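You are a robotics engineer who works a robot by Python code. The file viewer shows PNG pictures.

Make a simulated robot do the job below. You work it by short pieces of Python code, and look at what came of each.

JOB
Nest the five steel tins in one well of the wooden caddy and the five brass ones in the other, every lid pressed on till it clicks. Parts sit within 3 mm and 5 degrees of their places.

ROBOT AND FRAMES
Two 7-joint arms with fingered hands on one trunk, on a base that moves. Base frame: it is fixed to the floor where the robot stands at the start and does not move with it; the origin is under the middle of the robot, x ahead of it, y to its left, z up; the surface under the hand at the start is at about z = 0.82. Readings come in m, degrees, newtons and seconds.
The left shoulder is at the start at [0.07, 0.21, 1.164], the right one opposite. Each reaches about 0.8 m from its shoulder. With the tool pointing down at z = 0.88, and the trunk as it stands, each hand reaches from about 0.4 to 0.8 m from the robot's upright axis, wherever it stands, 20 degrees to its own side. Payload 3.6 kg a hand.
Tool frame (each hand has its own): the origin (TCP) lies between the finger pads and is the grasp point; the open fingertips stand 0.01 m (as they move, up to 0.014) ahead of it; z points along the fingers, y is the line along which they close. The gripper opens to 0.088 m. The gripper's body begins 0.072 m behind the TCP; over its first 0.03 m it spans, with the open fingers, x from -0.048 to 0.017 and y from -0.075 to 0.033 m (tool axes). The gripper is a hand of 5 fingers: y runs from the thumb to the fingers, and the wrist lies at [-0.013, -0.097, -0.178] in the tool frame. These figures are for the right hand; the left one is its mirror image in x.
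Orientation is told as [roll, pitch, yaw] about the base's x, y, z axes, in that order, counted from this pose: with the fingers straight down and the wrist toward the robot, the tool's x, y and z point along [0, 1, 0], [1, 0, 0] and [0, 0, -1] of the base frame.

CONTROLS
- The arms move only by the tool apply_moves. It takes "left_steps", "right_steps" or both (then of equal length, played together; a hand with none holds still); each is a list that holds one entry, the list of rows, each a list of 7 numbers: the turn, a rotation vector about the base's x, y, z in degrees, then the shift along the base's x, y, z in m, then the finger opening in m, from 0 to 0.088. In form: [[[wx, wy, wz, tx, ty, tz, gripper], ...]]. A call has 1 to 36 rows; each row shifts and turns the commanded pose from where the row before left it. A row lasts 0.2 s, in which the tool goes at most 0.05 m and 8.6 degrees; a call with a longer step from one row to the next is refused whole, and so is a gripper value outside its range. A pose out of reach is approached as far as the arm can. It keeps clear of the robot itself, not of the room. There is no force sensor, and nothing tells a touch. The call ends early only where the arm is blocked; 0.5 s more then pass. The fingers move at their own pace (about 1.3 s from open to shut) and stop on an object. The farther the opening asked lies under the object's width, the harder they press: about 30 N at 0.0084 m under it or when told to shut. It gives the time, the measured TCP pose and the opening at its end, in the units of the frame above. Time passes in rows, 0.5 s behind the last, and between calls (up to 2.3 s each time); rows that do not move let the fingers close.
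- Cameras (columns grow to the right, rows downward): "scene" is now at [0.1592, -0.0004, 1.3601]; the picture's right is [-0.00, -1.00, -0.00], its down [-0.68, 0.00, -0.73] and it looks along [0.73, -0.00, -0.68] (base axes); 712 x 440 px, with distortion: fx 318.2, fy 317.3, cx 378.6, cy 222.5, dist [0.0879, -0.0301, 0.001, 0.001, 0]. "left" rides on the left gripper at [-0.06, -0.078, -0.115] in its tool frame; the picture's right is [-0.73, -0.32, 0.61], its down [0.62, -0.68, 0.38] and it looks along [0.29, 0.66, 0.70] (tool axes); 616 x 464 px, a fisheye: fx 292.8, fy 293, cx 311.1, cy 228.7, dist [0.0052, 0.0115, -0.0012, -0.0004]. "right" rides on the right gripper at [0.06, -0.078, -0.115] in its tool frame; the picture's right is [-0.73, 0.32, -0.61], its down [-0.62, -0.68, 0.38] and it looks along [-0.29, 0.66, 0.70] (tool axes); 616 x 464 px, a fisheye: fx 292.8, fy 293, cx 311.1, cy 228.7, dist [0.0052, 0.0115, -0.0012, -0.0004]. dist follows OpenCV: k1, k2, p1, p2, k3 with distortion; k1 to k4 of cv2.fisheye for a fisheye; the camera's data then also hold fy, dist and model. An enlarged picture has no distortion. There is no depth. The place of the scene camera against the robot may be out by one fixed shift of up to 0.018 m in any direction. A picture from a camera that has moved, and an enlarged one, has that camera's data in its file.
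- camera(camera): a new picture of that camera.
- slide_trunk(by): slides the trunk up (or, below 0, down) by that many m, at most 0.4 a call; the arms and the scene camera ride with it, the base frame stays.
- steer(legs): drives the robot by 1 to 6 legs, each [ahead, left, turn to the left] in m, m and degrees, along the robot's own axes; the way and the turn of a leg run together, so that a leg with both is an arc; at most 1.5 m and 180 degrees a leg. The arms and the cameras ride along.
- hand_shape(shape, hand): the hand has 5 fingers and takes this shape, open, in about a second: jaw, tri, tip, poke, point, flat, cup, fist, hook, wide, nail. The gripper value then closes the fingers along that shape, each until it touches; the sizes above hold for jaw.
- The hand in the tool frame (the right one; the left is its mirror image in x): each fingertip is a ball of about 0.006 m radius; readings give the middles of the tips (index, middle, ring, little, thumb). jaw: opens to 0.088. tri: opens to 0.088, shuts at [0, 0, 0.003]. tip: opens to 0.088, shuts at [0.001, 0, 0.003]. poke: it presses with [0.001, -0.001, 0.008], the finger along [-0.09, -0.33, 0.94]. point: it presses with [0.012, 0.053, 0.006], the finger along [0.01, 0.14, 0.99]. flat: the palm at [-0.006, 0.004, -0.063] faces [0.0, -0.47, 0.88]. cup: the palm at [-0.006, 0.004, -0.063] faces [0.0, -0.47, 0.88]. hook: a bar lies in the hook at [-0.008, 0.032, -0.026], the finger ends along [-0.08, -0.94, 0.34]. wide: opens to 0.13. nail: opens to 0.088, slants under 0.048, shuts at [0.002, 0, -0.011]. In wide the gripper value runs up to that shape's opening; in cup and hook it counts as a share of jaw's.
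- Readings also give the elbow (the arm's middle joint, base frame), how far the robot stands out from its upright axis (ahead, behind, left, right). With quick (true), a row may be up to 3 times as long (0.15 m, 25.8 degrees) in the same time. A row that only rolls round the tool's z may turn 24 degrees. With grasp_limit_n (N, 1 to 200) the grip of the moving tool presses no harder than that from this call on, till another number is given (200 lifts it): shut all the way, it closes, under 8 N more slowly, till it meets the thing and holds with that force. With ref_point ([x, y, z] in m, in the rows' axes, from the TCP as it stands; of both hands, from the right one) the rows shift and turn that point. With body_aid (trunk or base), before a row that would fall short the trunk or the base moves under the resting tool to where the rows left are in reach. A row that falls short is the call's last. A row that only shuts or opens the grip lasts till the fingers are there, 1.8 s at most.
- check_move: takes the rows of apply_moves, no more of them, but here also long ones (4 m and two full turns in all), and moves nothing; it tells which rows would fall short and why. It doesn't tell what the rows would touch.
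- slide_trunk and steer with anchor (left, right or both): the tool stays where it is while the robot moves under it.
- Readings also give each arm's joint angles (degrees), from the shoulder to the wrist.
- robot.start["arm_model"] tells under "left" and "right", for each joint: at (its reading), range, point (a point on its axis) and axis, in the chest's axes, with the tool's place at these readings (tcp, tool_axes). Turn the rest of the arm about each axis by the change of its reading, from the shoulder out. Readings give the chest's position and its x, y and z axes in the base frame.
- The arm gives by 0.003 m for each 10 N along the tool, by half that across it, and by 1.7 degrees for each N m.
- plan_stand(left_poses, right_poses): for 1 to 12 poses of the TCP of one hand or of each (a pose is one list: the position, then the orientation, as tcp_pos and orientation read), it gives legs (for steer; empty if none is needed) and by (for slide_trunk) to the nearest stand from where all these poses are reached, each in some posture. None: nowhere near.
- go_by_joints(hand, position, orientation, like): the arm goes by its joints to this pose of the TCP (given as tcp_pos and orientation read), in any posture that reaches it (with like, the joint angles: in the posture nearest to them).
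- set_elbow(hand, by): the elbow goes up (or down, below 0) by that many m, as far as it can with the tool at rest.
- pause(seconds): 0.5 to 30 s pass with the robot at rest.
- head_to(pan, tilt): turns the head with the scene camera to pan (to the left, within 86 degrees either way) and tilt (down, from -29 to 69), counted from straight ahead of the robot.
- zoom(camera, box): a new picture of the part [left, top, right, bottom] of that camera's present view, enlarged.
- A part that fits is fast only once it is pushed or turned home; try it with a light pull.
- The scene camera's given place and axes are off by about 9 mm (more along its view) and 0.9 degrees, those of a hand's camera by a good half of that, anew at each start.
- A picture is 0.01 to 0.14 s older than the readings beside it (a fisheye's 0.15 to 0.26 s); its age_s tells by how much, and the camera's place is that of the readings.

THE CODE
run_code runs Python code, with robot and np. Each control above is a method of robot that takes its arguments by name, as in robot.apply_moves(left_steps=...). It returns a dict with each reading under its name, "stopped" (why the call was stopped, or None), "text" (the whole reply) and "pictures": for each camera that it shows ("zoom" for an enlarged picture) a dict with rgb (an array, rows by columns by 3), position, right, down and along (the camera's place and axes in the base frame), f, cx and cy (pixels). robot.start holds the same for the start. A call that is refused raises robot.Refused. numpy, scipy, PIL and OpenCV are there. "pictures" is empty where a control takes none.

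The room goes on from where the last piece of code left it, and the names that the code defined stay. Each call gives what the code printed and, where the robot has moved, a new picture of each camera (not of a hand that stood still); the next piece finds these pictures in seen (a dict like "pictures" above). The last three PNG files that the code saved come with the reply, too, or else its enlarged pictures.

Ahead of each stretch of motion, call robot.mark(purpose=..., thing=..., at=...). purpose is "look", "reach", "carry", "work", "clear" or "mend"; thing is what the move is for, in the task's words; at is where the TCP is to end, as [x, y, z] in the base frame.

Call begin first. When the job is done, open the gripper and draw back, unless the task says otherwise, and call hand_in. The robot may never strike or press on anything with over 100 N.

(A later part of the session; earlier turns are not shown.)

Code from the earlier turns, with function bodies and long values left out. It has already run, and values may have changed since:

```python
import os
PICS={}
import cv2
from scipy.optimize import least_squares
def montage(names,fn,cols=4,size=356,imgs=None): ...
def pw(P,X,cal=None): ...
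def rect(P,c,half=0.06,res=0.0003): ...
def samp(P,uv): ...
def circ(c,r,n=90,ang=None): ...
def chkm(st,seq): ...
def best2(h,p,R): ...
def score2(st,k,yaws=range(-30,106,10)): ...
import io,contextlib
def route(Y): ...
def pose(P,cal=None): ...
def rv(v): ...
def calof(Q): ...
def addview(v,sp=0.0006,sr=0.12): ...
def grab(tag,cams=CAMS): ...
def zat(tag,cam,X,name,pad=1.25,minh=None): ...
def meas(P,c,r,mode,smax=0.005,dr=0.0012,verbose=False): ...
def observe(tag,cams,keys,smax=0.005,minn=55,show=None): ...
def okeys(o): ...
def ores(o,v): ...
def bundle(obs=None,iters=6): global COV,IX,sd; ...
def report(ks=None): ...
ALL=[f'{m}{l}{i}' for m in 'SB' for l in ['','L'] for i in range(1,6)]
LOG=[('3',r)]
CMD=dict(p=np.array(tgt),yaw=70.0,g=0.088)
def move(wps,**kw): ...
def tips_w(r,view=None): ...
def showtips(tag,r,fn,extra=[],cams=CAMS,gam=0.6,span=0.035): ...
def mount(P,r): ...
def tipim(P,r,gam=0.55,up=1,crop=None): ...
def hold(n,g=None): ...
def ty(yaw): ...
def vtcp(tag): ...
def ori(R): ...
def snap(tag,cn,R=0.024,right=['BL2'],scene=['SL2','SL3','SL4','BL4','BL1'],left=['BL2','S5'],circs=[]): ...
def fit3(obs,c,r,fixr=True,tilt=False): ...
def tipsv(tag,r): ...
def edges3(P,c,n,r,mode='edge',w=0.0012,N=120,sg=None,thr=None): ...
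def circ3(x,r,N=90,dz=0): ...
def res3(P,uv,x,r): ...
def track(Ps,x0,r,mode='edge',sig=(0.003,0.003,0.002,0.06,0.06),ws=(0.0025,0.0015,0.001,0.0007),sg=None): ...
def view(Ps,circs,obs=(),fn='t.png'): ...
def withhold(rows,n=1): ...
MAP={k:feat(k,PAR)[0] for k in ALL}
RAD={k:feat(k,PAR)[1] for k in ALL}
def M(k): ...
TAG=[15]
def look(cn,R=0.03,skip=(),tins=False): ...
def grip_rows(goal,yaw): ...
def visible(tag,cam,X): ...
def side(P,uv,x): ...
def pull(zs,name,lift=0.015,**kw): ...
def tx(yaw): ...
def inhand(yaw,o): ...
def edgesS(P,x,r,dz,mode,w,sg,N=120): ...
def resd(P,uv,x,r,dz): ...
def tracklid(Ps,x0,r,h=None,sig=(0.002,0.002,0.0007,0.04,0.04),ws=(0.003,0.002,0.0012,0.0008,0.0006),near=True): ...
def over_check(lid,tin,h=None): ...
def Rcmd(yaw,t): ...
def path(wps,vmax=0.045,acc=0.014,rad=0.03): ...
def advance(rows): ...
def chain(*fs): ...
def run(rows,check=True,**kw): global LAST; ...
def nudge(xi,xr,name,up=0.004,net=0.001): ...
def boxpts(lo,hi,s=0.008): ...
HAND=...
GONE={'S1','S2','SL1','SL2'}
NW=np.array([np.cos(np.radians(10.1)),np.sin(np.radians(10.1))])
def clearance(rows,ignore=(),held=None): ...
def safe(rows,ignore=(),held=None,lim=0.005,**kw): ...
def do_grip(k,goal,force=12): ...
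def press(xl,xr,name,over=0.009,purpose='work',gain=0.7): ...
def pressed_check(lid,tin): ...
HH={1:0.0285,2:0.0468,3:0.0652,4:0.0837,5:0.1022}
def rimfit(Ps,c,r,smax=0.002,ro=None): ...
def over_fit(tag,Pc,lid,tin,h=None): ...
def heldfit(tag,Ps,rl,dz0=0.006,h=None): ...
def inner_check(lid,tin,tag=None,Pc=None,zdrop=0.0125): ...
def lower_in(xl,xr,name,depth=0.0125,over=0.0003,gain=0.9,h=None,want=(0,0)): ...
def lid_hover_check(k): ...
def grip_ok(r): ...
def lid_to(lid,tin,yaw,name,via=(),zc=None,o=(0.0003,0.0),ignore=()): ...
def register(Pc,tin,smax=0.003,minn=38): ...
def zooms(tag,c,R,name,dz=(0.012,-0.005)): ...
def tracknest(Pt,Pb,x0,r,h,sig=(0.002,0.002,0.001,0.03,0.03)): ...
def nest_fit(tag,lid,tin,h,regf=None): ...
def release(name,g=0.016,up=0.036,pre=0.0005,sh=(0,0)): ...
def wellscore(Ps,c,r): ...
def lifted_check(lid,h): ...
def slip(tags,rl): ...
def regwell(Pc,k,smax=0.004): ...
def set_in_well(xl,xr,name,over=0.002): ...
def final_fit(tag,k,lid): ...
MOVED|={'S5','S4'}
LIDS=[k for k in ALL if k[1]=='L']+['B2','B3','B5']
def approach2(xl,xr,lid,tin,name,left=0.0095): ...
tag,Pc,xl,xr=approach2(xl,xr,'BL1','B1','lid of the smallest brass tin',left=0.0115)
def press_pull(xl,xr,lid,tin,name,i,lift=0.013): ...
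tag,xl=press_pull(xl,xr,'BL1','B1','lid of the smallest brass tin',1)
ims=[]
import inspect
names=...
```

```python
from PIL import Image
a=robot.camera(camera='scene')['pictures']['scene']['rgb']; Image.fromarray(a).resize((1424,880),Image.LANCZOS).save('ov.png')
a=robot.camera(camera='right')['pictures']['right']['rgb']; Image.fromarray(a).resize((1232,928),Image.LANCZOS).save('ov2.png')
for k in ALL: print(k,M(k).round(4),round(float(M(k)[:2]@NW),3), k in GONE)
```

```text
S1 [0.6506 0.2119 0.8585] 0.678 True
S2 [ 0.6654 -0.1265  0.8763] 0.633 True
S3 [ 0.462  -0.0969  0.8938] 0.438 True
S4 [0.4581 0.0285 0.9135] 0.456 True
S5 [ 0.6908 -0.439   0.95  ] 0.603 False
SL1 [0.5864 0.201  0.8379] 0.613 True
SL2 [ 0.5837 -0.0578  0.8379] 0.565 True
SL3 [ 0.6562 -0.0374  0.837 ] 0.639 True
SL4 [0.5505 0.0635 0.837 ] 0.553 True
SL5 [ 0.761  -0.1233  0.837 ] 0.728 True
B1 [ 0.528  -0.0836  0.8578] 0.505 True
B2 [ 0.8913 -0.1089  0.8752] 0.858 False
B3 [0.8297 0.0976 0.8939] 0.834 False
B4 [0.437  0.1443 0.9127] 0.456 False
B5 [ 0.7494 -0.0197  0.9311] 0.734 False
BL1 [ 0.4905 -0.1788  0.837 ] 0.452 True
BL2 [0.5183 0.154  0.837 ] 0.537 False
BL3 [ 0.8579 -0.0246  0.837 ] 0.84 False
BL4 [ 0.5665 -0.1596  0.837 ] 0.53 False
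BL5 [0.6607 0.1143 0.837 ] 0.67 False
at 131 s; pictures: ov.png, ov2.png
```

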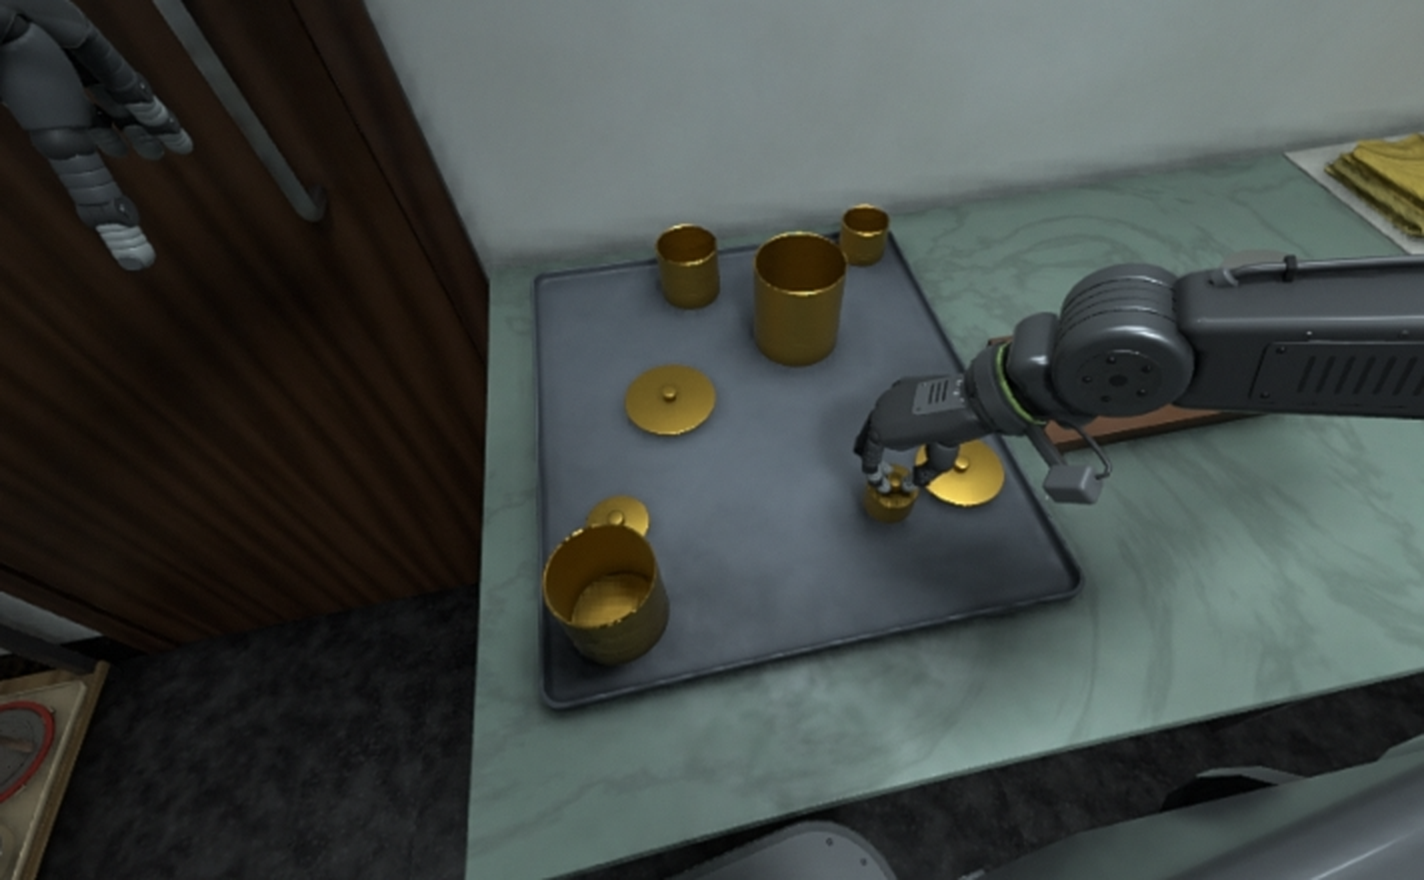

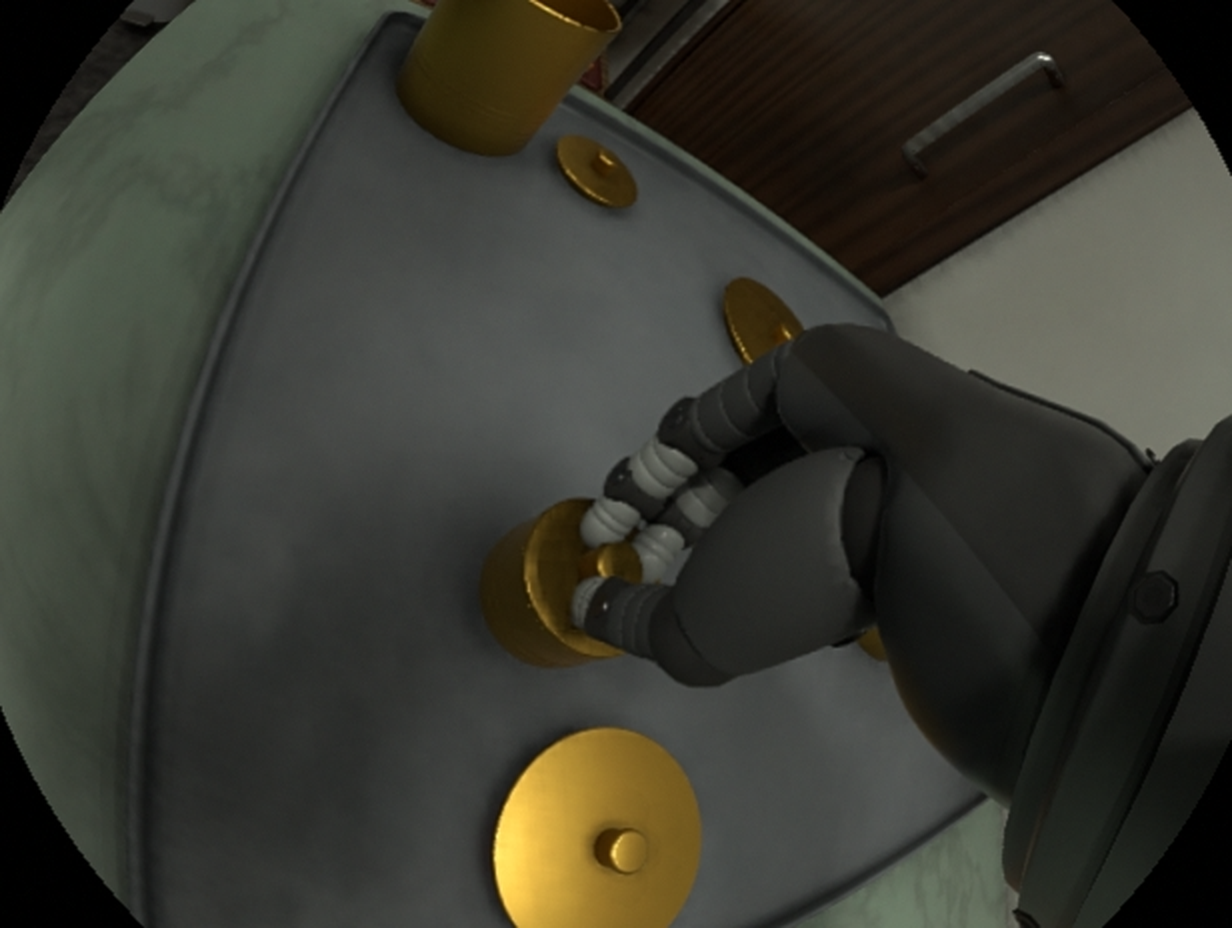

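```python
src=inspect.getsource(clearance).replace('0.901','WALL'); WALL=0.918; exec(src)
c=M('B2'); 
for yaw in (10,15,20):
    xy=c[:2]-inhand(yaw,(-0.0002,0.0012))+0.001*ty(yaw); zh=c[2]+0.012+HH[1]+0.006
    rows=withhold(path([(0.60,-0.105,0.925,58,0.0,0.03),(0.76,-0.135,0.94,28,0.0),(xy[0],xy[1],zh+0.008,yaw,0.0),(xy[0],xy[1],zh,yaw,0.0,0.01,(0,0))],vmax=0.04,acc=0.011,rad=[0.05,0.06,0.008]),2)
    print(yaw,len(rows),xy,zh); clearance(rows,held=(RAD['BL1'],HH[1]))
    print(robot.check_move(right_steps=[rows])['text'][:400])
```

```text
10 15 [ 0.891  -0.1087] 0.921708892237643
clear mm [('B2', 14), ('BL4', 19), ('wall', 24), ('B5', 31)]
every row is in reach
right fingertips at the last pose, as now bent (base frame): [[0.898, -0.1, 0.919], [0.901, -0.115, 0.919], [0.891, -0.131, 0.977], [0.891, -0.14, 0.981], [0.881, -0.11, 0.92]]
15 15 [ 0.891  -0.1087] 0.921708892237643
clear mm [('B2', 14), ('BL4', 19), ('wall', 21), ('B5', 31)]
every row is in reach
right fingertips at the last pose, as now bent (base frame): [[0.897, -0.099, 0.919], [0.901, -0.114, 0.919], [0.893, -0.13, 0.977], [0.894, -0.14, 0.981], [0.881, -0.111, 0.92]]
20 15 [ 0.891  -0.1087] 0.921708892237643
clear mm [('B2', 14), ('wall', 17), ('BL4', 19), ('B5', 31)]
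every row is in reach
right fingertips at the last pose, as now bent (base frame): [[0.897, -0.099, 0.919], [0.902, -0.113, 0.919], [0.895, -0.13, 0.977], [0.896, -0.139, 0.981], [0.881, -0.112, 0.92]]
at 131 s; pictures: scene
```

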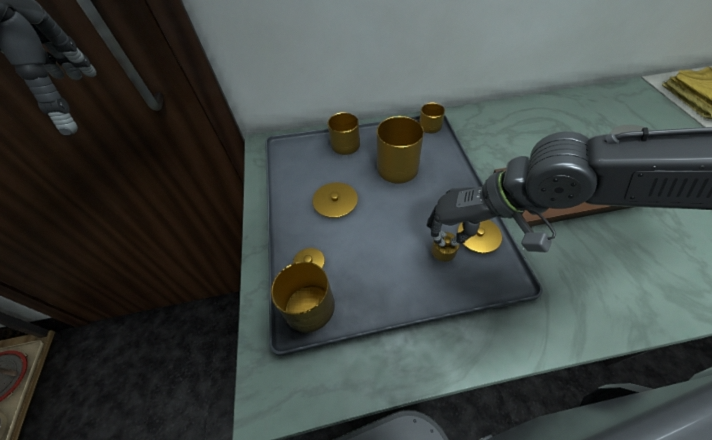

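```python
yaw=10
xy=c[:2]-inhand(yaw,(-0.0002,0.0012))+0.001*ty(yaw); zh=c[2]+0.012+HH[1]+0.006
rows=withhold(path([(0.60,-0.105,0.925,58,0.0,0.03),(0.76,-0.135,0.94,28,0.0),(xy[0],xy[1],zh+0.008,yaw,0.0),(xy[0],xy[1],zh,yaw,0.0,0.01,(0,0))],vmax=0.04,acc=0.011,rad=[0.05,0.06,0.008]),2)
t=robot.check_move(right_steps=[rows+[[0,0,0,0.004,0,-0.03,0],[0,0,0,0,0,-0.028,0]]])['text']; print(t[:200]); assert 'every row' in t
robot.mark(purpose='carry',thing='closed brass tin 1 into brass tin 2',at=[float(xy[0]),float(xy[1]),0.869])
MAP['B2']=M('B2')
safe(rows,held=(RAD['BL1'],HH[1]))
tag,_=look(M('B2'),R=0.01); xl,xr=nest_fit(tag,'BL1','B2',HH[1])
```

```text
every row is in reach
right fingertips at the last pose, as now bent (base frame): [[0.902, -0.1, 0.861], [0.905, -0.115, 0.861], [0.895, -0.131, 0.919], [0.895, -0.14, 0.923], [0.885, -0.11, 0.862]]
clear mm [('B2', 14), ('BL4', 19), ('wall', 24), ('B5', 31)]
t=135.1 rows=15 stopped=None cmd=[ 0.891  -0.1087  0.9217] tilt=[ 0. -0.] tcp-cmd=[ 1.6 -0.2  0.1] ori=[0.2, 0.2, 9.8] w=0.009 q=[89.1, 38.5, -104.6, 47.9, 85.5, -43.3, 23.8]
   tips [0.0081, 0.0094, 0.0028] [-0.0071, 0.0098, 0.0029] [-0.0011, -0.0096, 0.0015]
tag 56 refs ['right_BL3', 'scene_BL4', 'scene_B2', 'scene_B3', 'scene_B5', 'left_BL2', 'left_BL5']
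vtcp [ 0.8913 -0.1094  0.9222] [0.31 0.19 9.96] -cmd [ 0.3 -0.7  0.4]
   scene rim vs map [-0.2  0.1  0.1] [53, 54]
   right rim vs map [-0.5 -0.3  0.1] [54, 33]
   vtcp-cmd [ 0.6 -0.3  0.4]
lid [ 0.8932 -0.109   0.9153] tilt [ 0.39 -1.23] [20, 14, 22, 10, 35, 44] in tool [-0.41  1.64  6.78]
lid-rim [ 2.17 -0.32 40.11] bottom-rim [ 1.98  0.29 11.61]
at 135 s; pictures: scene, right, t1.png, t2.png
```

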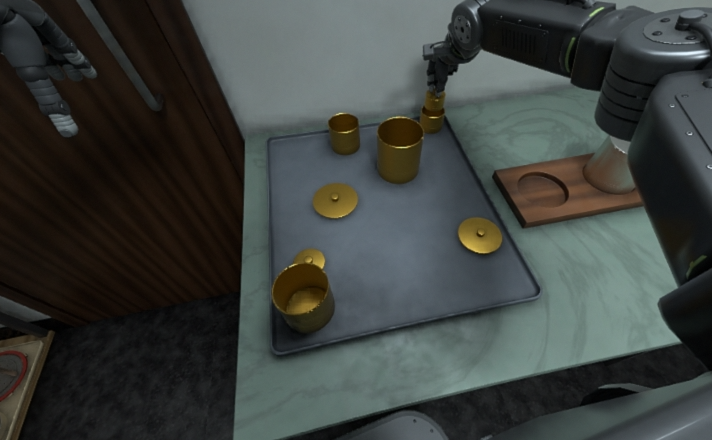

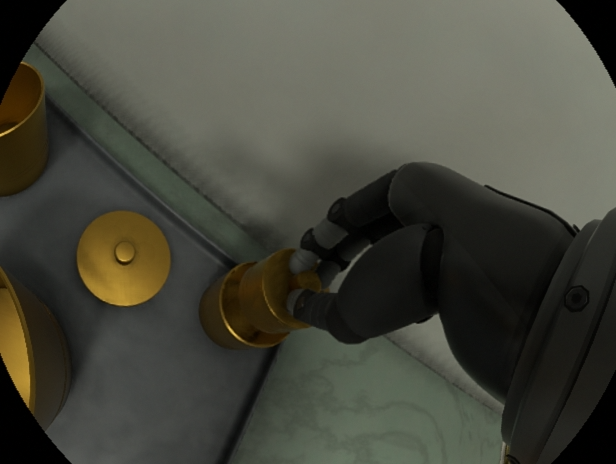

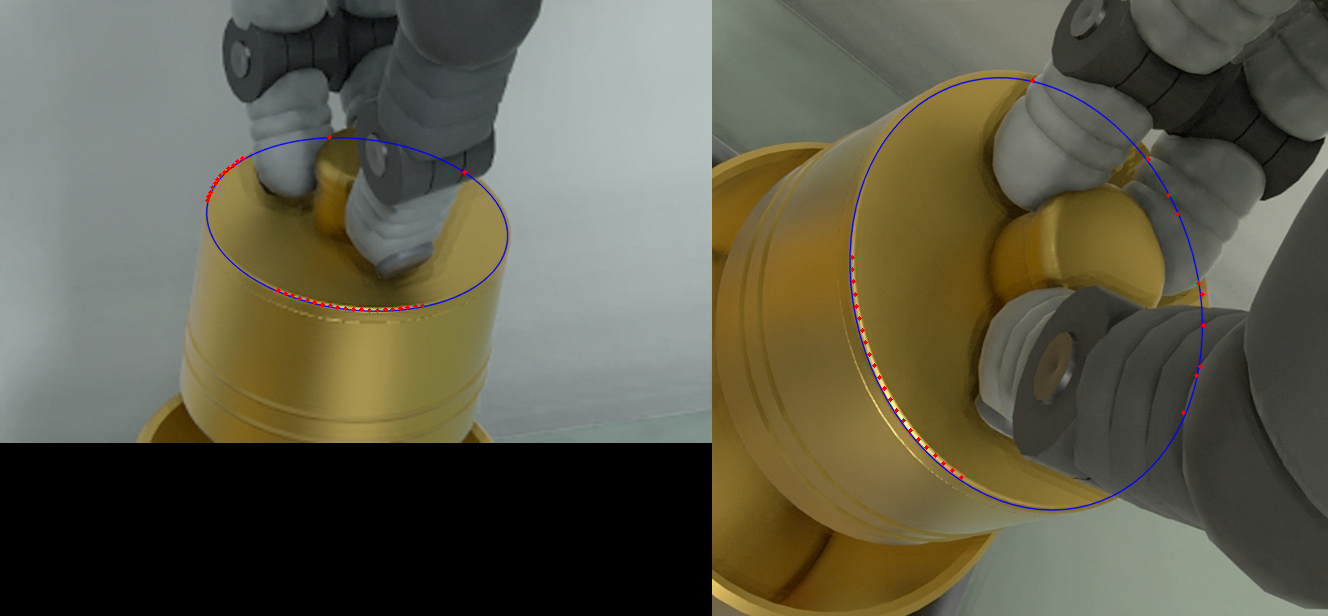

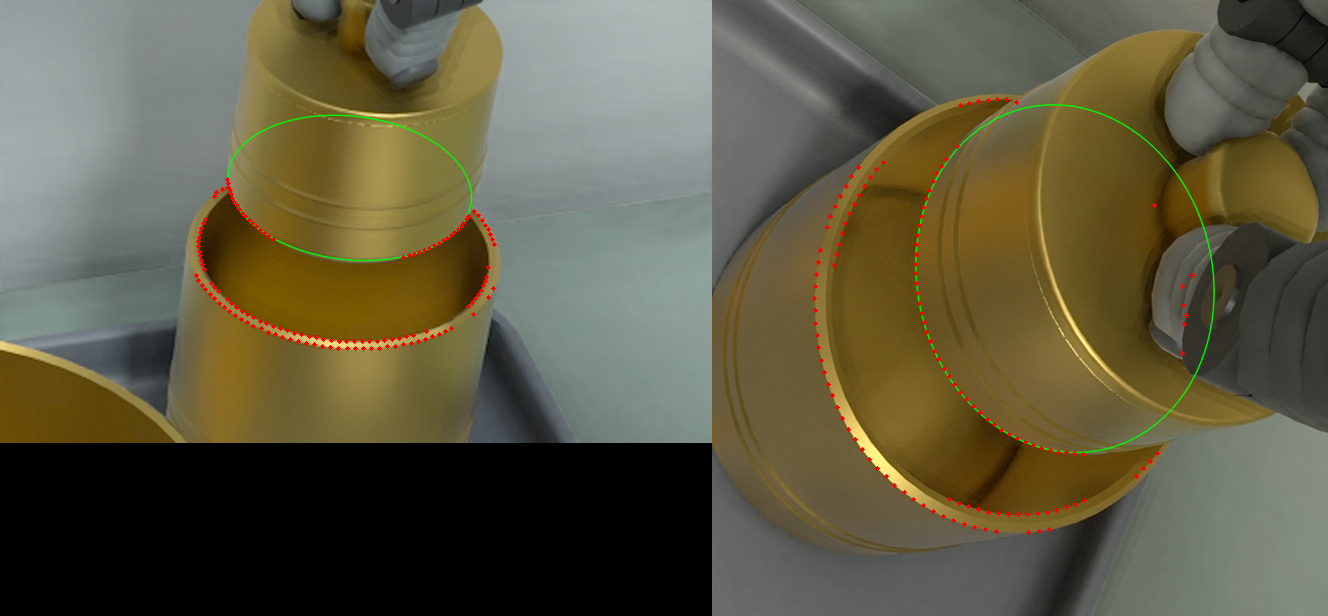

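```python
MOVED.add('B2')
r=lower_in(xl,xr,'closed brass tin 1 into brass tin 2',over=-0.001,gain=0,h=HH[1],want=0.0008*ty(10))
tag,Pc,xi,xr2=inner_check('BL1','B2')
```

```text
t=136.5 rows=7 stopped=None cmd=[ 0.8898 -0.1087  0.8701] tilt=[ 0. -0.] tcp-cmd=[-0.3 -1.1  0.5] ori=[0.2, 0.1, 9.8] w=0.0091 q=[85.1, 36.5, -108.2, 44.6, 88.0, -37.2, 23.7]
   tips [0.0081, 0.0094, 0.0028] [-0.0071, 0.0098, 0.0029] [0.0002, -0.0104, 0.0018]
tag 57 refs ['right_BL3', 'scene_BL4', 'scene_B3', 'scene_B5', 'left_BL2', 'left_BL5']
vtcp [ 0.8884 -0.1104  0.8712] [0.34 0.07 9.84] -cmd [-1.4 -1.7  1.1]
   scene rim vs map [ 0.4 -0.2  0.1] [60, 64]
   left rim vs map [ 2.6 -2.4  0. ] [43, 29]
   right rim vs map [ 0.5 -0.6  0.1] [38, 35]
   vtcp-cmd [-1.5 -1.3  1. ]
inner-rim [  2.    -0.88 -12.48] [-0.  -0.1] [27, 6, 8]
at 137 s; pictures: scene, right, t.png
```

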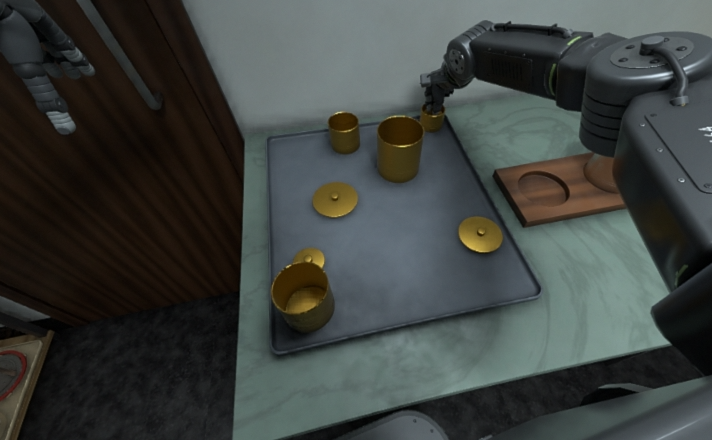

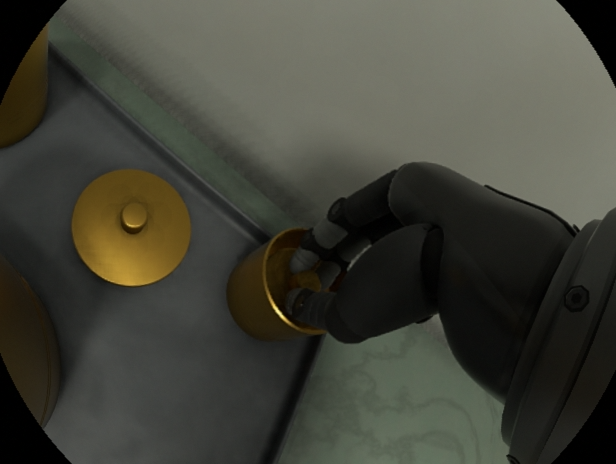

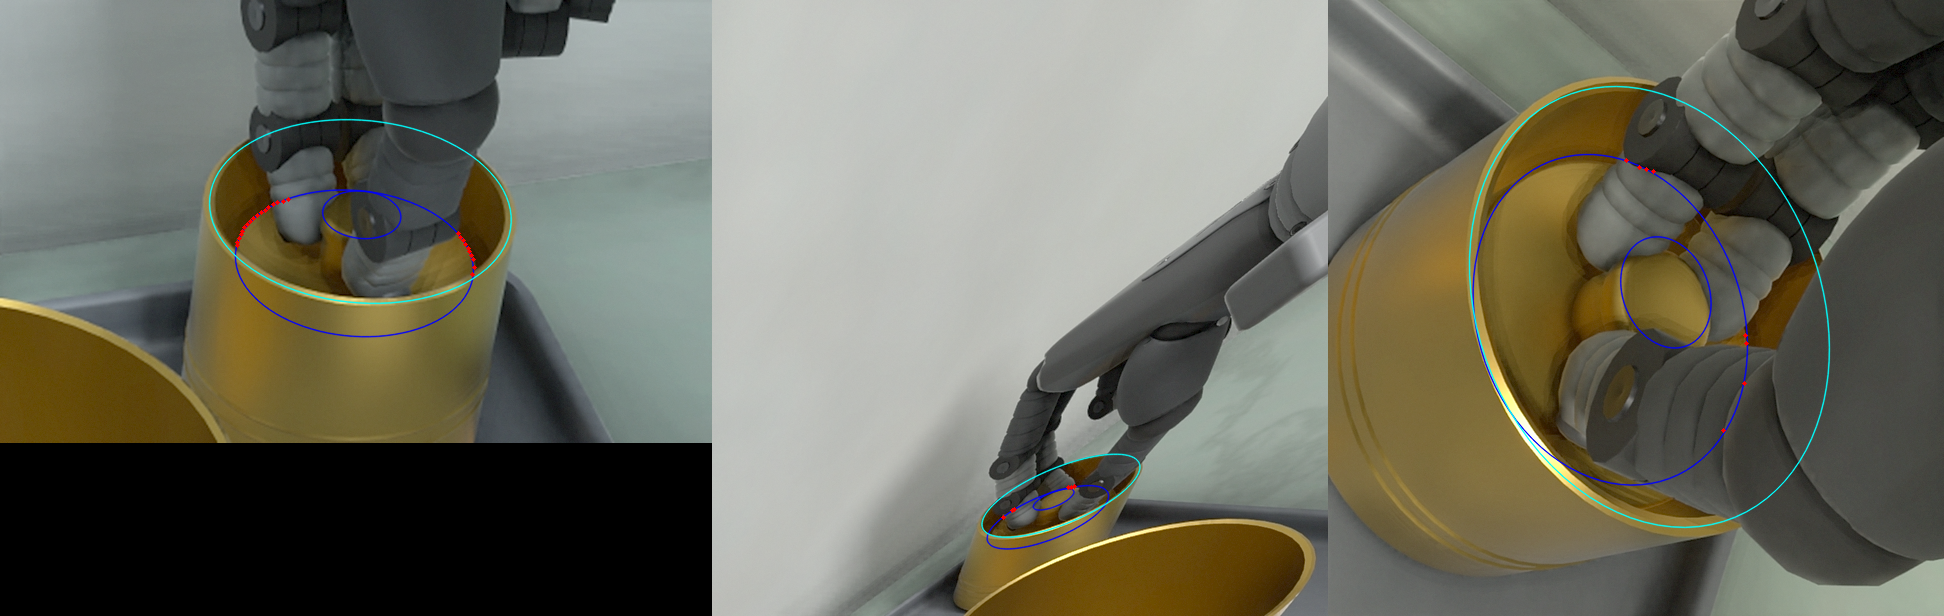

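```python
pt,Rt=vtcp(tag); print(pt,xr2)
kp=pt+Rt@np.array([-0.00041,0.00164,0.00678]); print('pred-rim',((kp-xr2[:3])*1000).round(2))
Ps=[Pc['scene'],Pc['right']]
x0=np.r_[kp,0,0]
xi,oi=tracklid(Ps,x0,RAD['BL1'],sig=(0.001,0.001,0.0005,0.005,0.005),near=False)
print('inner-rim',((xi-xr2)[:3]*1000).round(2),[len(o[1]) for o in oi])
view(Ps,[(circ3(x0,RAD['BL1']),(0,0,255)),(circ3(x0,0.007,dz=0.01),(0,0,255)),(circ3(xr2,RAD['B2']),(0,255,255))],[], 't1.png')
view(list(Pc.values()),[],[],'t2.png')
```

```text
[ 0.8882 -0.11    0.8711] [ 0.8917 -0.109   0.8752  0.      0.    ]
pred-rim [ -1.77  -1.04 -10.88]
inner-rim [ -1.09  -0.27 -10.44] [27, 8]
at 137 s; pictures: t1.png, t2.png
```

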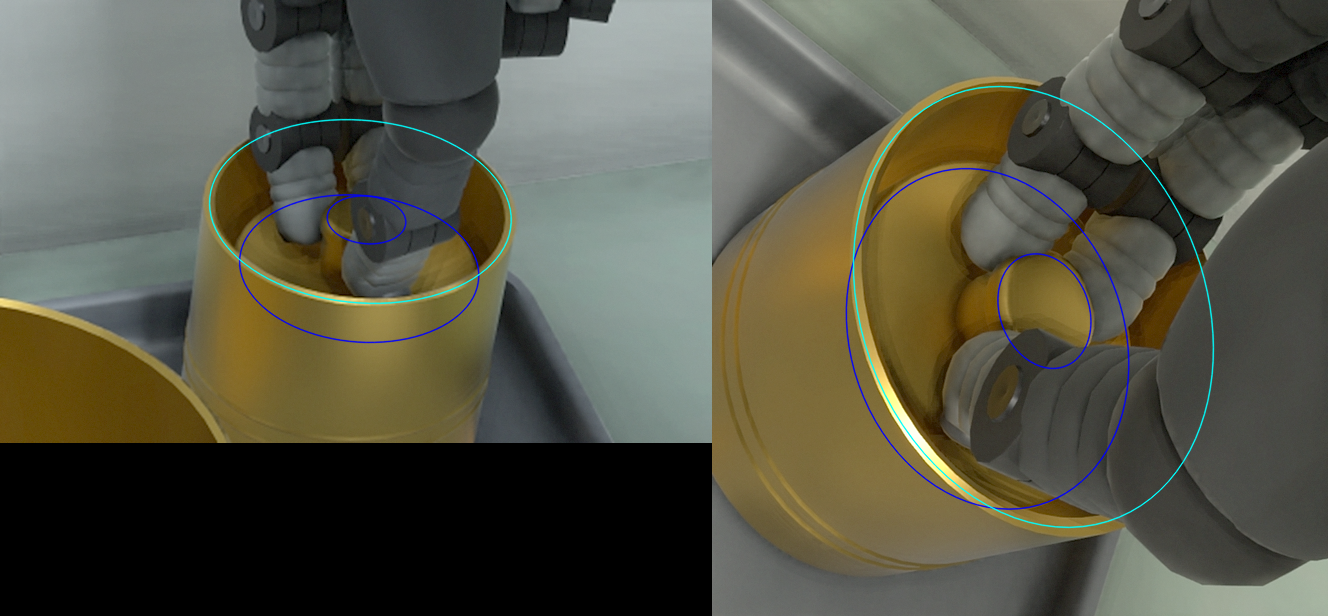

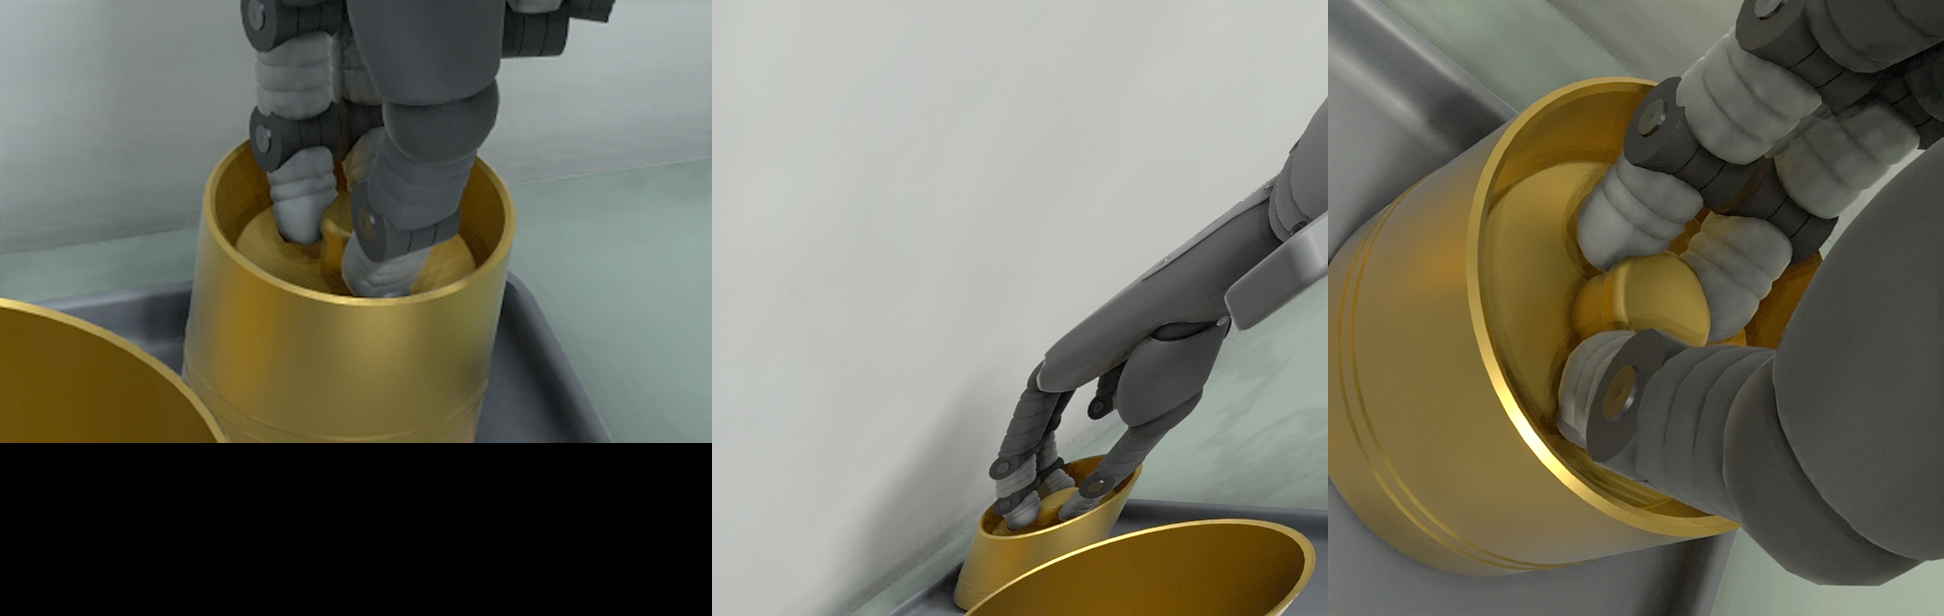

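```python
p=CMD['p']; robot.mark(purpose='carry',thing='closed brass tin 1 into brass tin 2',at=[float(p[0]+0.002),float(p[1]+0.0007),float(p[2]-0.0005)])
r=run([[0.,0,0,0.0021,0.0008,-0.0005,0.0]]+hold(2,0.0))
def inner2(lid,tin,off):
    c=M(tin); tag,Pc=look(c+[0,0,-0.008],R=RAD[tin]+0.005); xr,orr=register(Pc,tin)
    pt,Rt=vtcp(tag); kp=pt+Rt@np.array(off); print('pred-rim',((kp-xr[:3])*1000).round(2),'vtcp-cmd',((pt-CMD['p'])*1000).round(1))
    Ps=[Pc[k] for k in ('scene','right') if k in Pc]
    xi,oi=tracklid(Ps,np.r_[kp,0,0],RAD[lid],sig=(0.001,0.001,0.0005,0.005,0.005),near=False)
    print('inner-rim',((xi-xr)[:3]*1000).round(2),[len(o[1]) for o in oi])
    view(list(Pc.values()),[(circ3(xi,RAD[lid]),(0,0,255)),(circ3(xi,0.007,dz=0.01),(0,0,255)),(circ3(xr,RAD[tin]),(0,255,255))],oi); return tag,Pc,xi,xr
tag,Pc,xi,xr2=inner2('BL1','B2',(-0.0003,0.0015,0.0066))
```

```text
t=137.2 rows=3 stopped=None cmd=[ 0.8919 -0.1079  0.8696] tilt=[ 0. -0.] tcp-cmd=[-0.6 -1.6  0.1] ori=[0.1, 0.2, 9.8] w=0.0091 q=[84.6, 35.7, -107.7, 43.0, 88.7, -37.3, 22.5]
   tips [0.0081, 0.0094, 0.0028] [-0.0071, 0.0098, 0.0029] [0.0002, -0.0104, 0.0018]
tag 58 refs ['right_BL3', 'scene_BL4', 'scene_B3', 'scene_B5', 'left_BL2', 'left_BL5']
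vtcp [ 0.8903 -0.1096  0.8701] [0.23 0.19 9.76] -cmd [-1.5 -1.8  0.5]
   scene rim vs map [ 2.8 -1.4  0. ] [27, 28]
   left rim vs map [ 3.2 -2.9  0. ] [15, 22]
   right rim vs map [ 3.1 -3.  -0. ] [22, 20]
pred-rim [ -2.55   2.18 -11.68] vtcp-cmd [-1.9 -0.2  0.5]
inner-rim [ -1.68   2.29 -11.72] [21, 17]
at 137 s; pictures: scene, t.png
```

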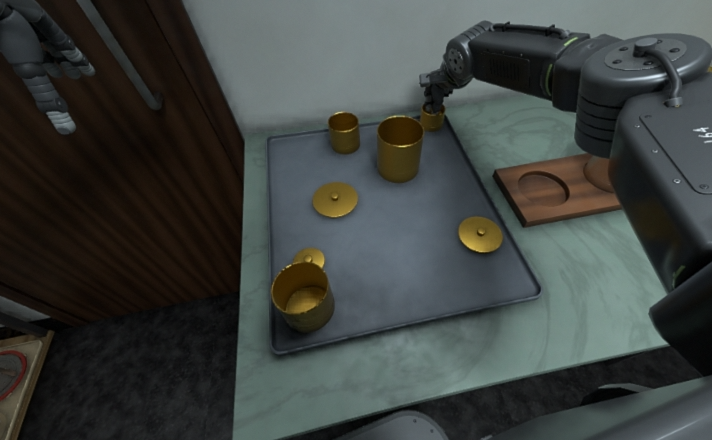

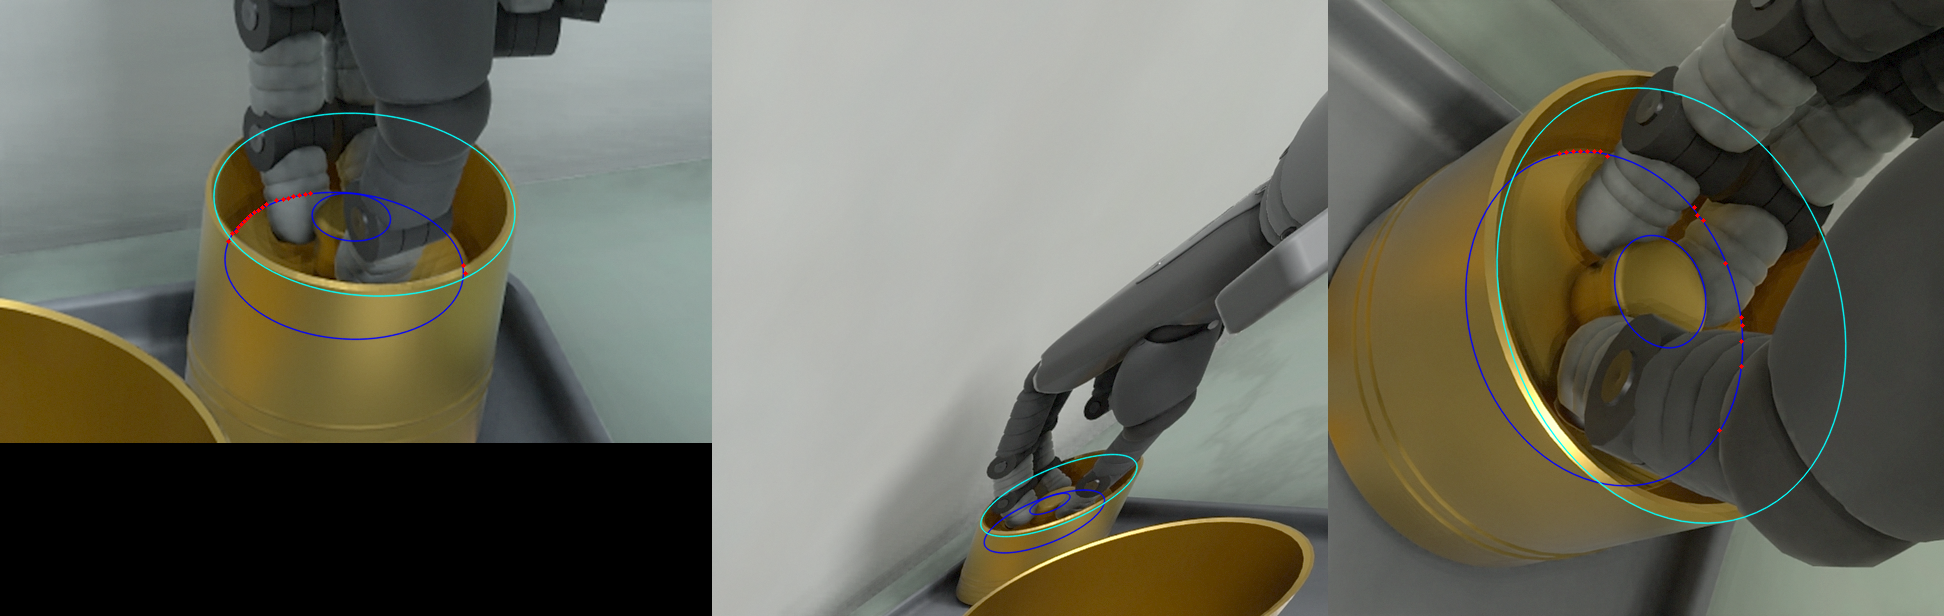

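```python
c0=M('B2'); tag,Pc=look(c0+[0.002,0,-0.008],R=RAD['B2']+0.005)
res=[]
for cam in ('scene','right','left'):
  for d in ((0.002,0.0008),(0.003,0.001),(0.001,0.0)):
    with contextlib.redirect_stdout(io.StringIO()): x,o=rimfit([Pc[cam]],c0+np.r_[d,0],RAD['B2'],0.002)
    print(cam,d,((x[:3]-c0)*1000).round(2),np.degrees(x[3:]).round(1),[len(a[1]) for a in o])
view(list(Pc.values()),[(circ3(np.r_[c0,0,0],RAD['B2']),(0,255,255))],[])
```

```text
tag 59 refs ['right_BL3', 'scene_BL4', 'scene_B3', 'scene_B5', 'left_BL2', 'left_BL5']
vtcp [ 0.8904 -0.1096  0.8701] [0.23 0.19 9.76] -cmd [-1.5 -1.7  0.5]
scene (0.002, 0.0008) [ 4.38 -1.24  0.04] [0. 0.] [22, 45]
scene (0.003, 0.001) [ 4.82 -1.04 -0.01] [0. 0.] [43, 36]
scene (0.001, 0.0) [ 2.9  -1.51  0.03] [0. 0.] [29, 30]
right (0.002, 0.0008) [ 3.41 -1.14  0.1 ] [0. 0.] [36, 37]
right (0.003, 0.001) [ 3.49 -1.08  0.04] [0. 0.] [42, 32]
right (0.001, 0.0) [ 3.27 -1.34  0.07] [0. 0.] [30, 36]
left (0.002, 0.0008) [ 4.11 -1.15  0.02] [0. 0.] [5, 26]
left (0.003, 0.001) [ 5.24 -0.94  0.03] [0. 0.] [10, 28]
left (0.001, 0.0) [ 3.13 -2.41  0.03] [0. 0.] [13, 26]
at 137 s; pictures: t.png
```

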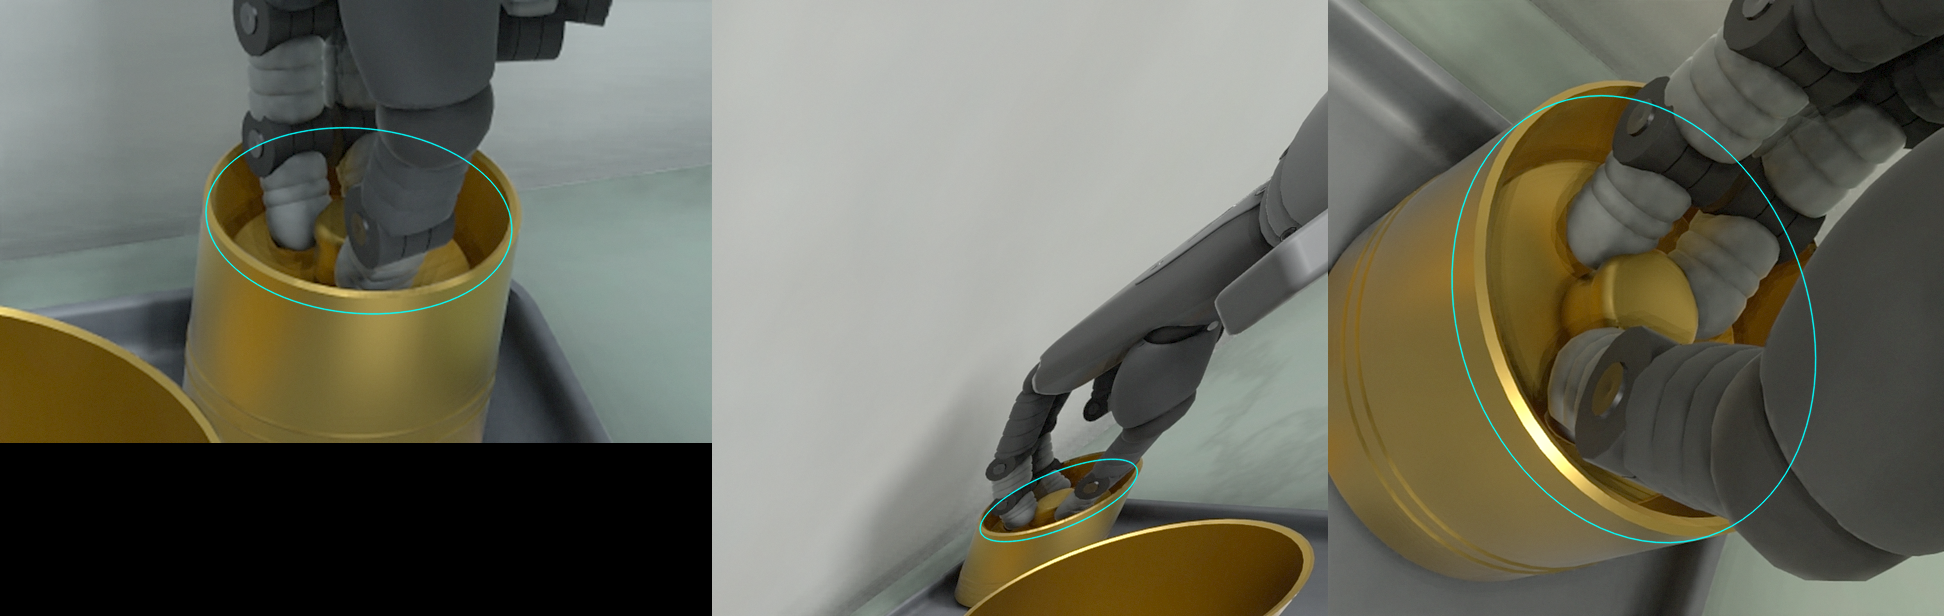

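```python
def rimtilt(Ps,x0,r,ws=(0.002,0.0012,0.0008,0.0005),sig=(0.005,0.005,0.003,0.15,0.15)):
    ro=r+0.0007; ri=ro-0.0019; x=np.array(x0,float); x0=x.copy()
    ang=np.linspace(0,2*np.pi,90,endpoint=False)
    def sc(y):
        s=0
        for P in Ps:
            v=[]
            for q in (ro,ri):
                a=samp(P,pw(P,circ3(y,q-0.00025,90))).mean(1); b=samp(P,pw(P,circ3(y,q+0.00025,90))).mean(1); v.append(np.minimum(np.nan_to_num(np.abs(a-b)),20))
            s+=np.sqrt(v[0]*v[1]).sum()
        return s
    rng=np.random.default_rng(0); best=(sc(x),x)
    for sg in (1,0.5,0.25,0.1):
        b0=best[1]
        for i in range(500):
            y=b0+rng.normal(size=5)*np.array([0.0015,0.0015,0.001,0.04,0.04])*sg; s=sc(y)
            if s>best[0]: best=(s,y)
    x=best[1]
    for w in (0.0007,0.0005):
        ob=[]
        for P in Ps:
            for q in (ro,ri):
                a,s,_=edgesS(P,x,q,0,'any',w,1.5); ob.append((P,a[s>0.8],q))
        ob=[o for o in ob if len(o[1])>3]
        def f(y):
            e=np.concatenate([res3(P,uv,y,q) for P,uv,q in ob]); return np.r_[np.sign(e)*np.sqrt(np.log1p((e/0.2)**2))*0.5,(y-x0)/sig]
        x=least_squares(f,x,x_scale=[0.001]*3+[0.01]*2).x
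    return x,[(P,uv[np.abs(res3(P,uv,x,q))<0.25]) for P,uv,q in ob]
Ps=[Pc['scene'],Pc['right']]
x,o=rimtilt(Ps,np.r_[c0+[0.003,-0.001,0.001],0,0],RAD['B2'])
print(((x[:3]-c0)*1000).round(2),np.degrees(x[3:]).round(1),[len(a[1]) for a in o])
view(list(Pc.values()),[(circ3(x,RAD['B2']+0.0007),(0,255,255))],o,'t1.png')
Pb=zooms(tag,c0-[0,0,0.03],RAD['B2']+0.006,'b',dz=(0.03,-0.02))
view(list(Pb.values()),[(circ3(np.r_[c0,0,0],RAD['B2']+0.0007,dz=-0.0445),(0,255,255))],[],'t2.png')
```

```text
[ 2.46 -0.99  1.14] [1.5 0.5] [58, 62, 38, 34]
at 137 s; pictures: t1.png, t2.png
```

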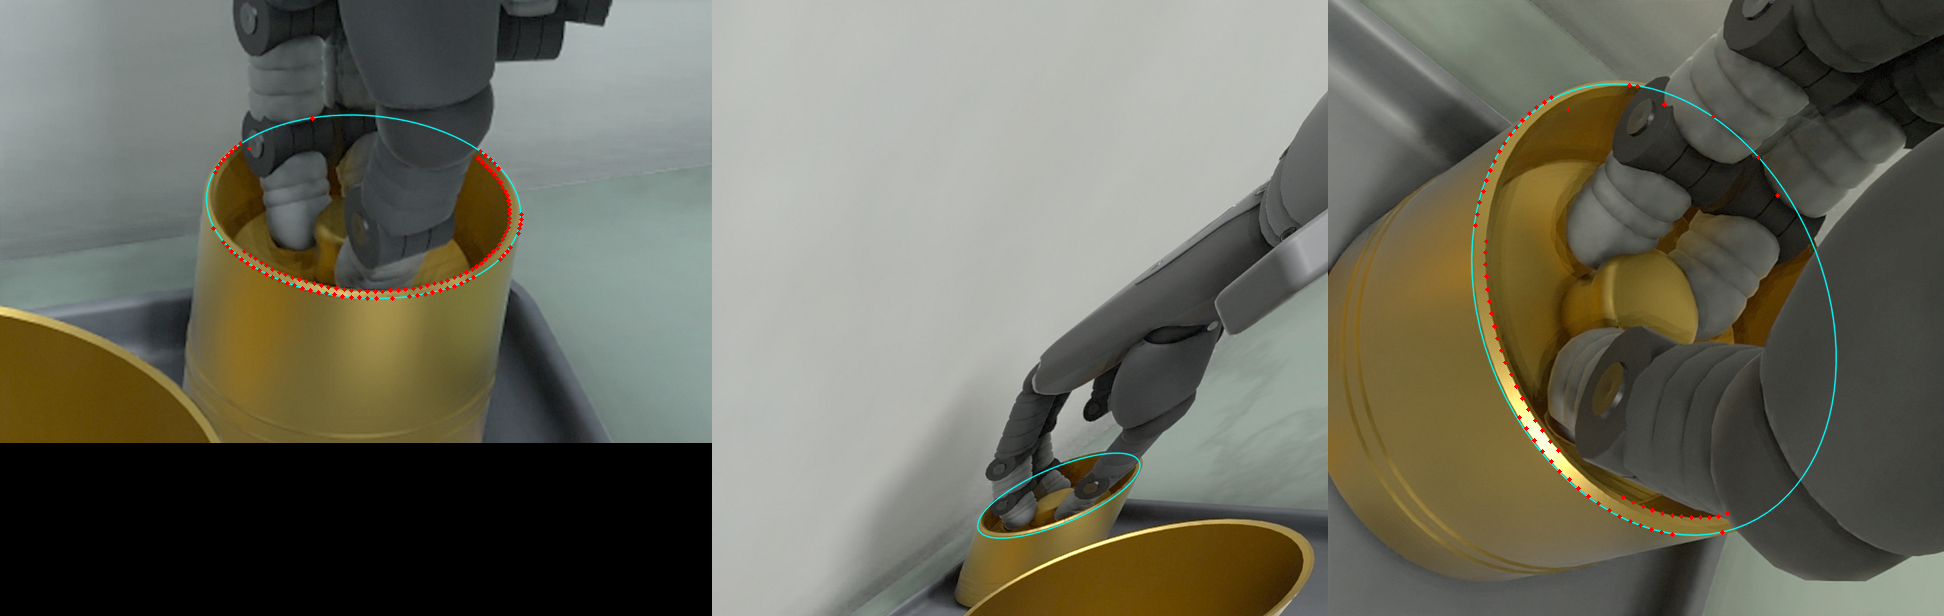

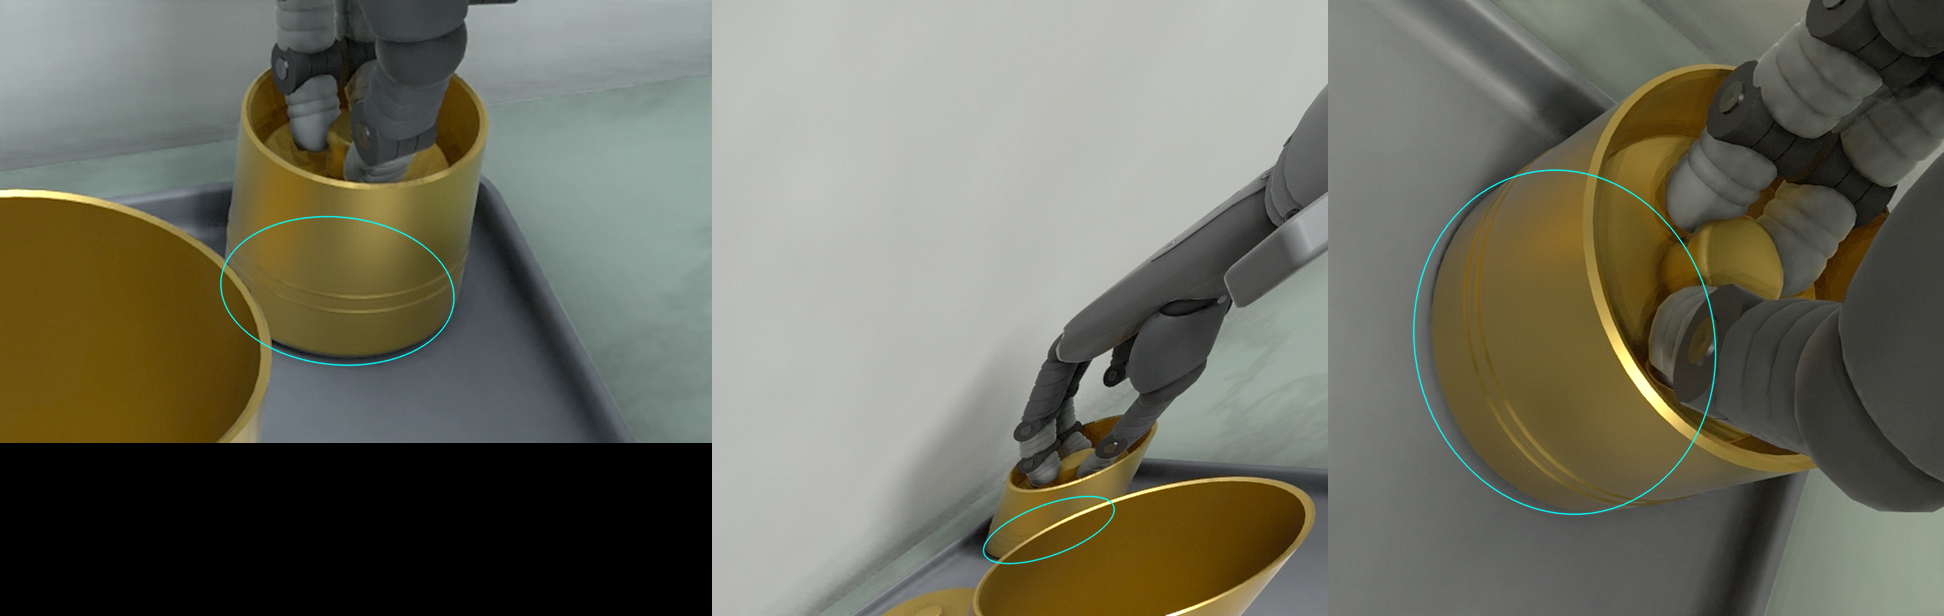

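```python
ims=[]
for cam,R,mh in (('left',0.03,10),('scene',0.026,8),('right',0.03,10)):
    X=np.vstack([circ(c0+[0.002,0,0.012],R,12),circ(c0+[0.002,0,-0.004],R,12)])
    P=zat(tag,cam,X,'zz'+cam,pad=0.85,minh=mh)
    im=(255*np.clip(P['rgb']/170.,0,1)**0.6).astype(np.uint8)
    im=np.array(Image.fromarray(im).resize((int(im.shape[1]*1.7),int(im.shape[0]*1.7)),Image.LANCZOS)); Image.fromarray(im).save(f'z_{cam}.png')
for n in ('HAND',): print(HAND.shape)
print([ (l[0]['p'].round(4),l[0]['g'],l[1]['right_width'],l[1]['right_fingertips'][0],l[1]['right_fingertips'][1],l[1]['right_fingertips'][4]) for l in LOG if abs(l[0]['p'][0]-0.665)<0.01 and abs(l[0]['p'][1]+0.127)<0.01])
```

```text
(1469, 3)
Traceback (most recent call last):
  File "code109", line 8, in <module>
    print([ (l[0]['p'].round(4),l[0]['g'],l[1]['right_width'],l[1]['right_fingertips'][0],l[1]['right_fingertips'][1],l[1]['right_fingertips'][4]) for l in LOG if abs(l[0]['p'][0]-0.665)<0.01 and abs(l[0]['p'][1]+0.127)<0.01])
                                                                                                                                                                       ~~~~^^^^^
TypeError: string indices must be integers, not 'str'
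at 137 s; pictures: z_left.png, z_scene.png, z_right.png
```

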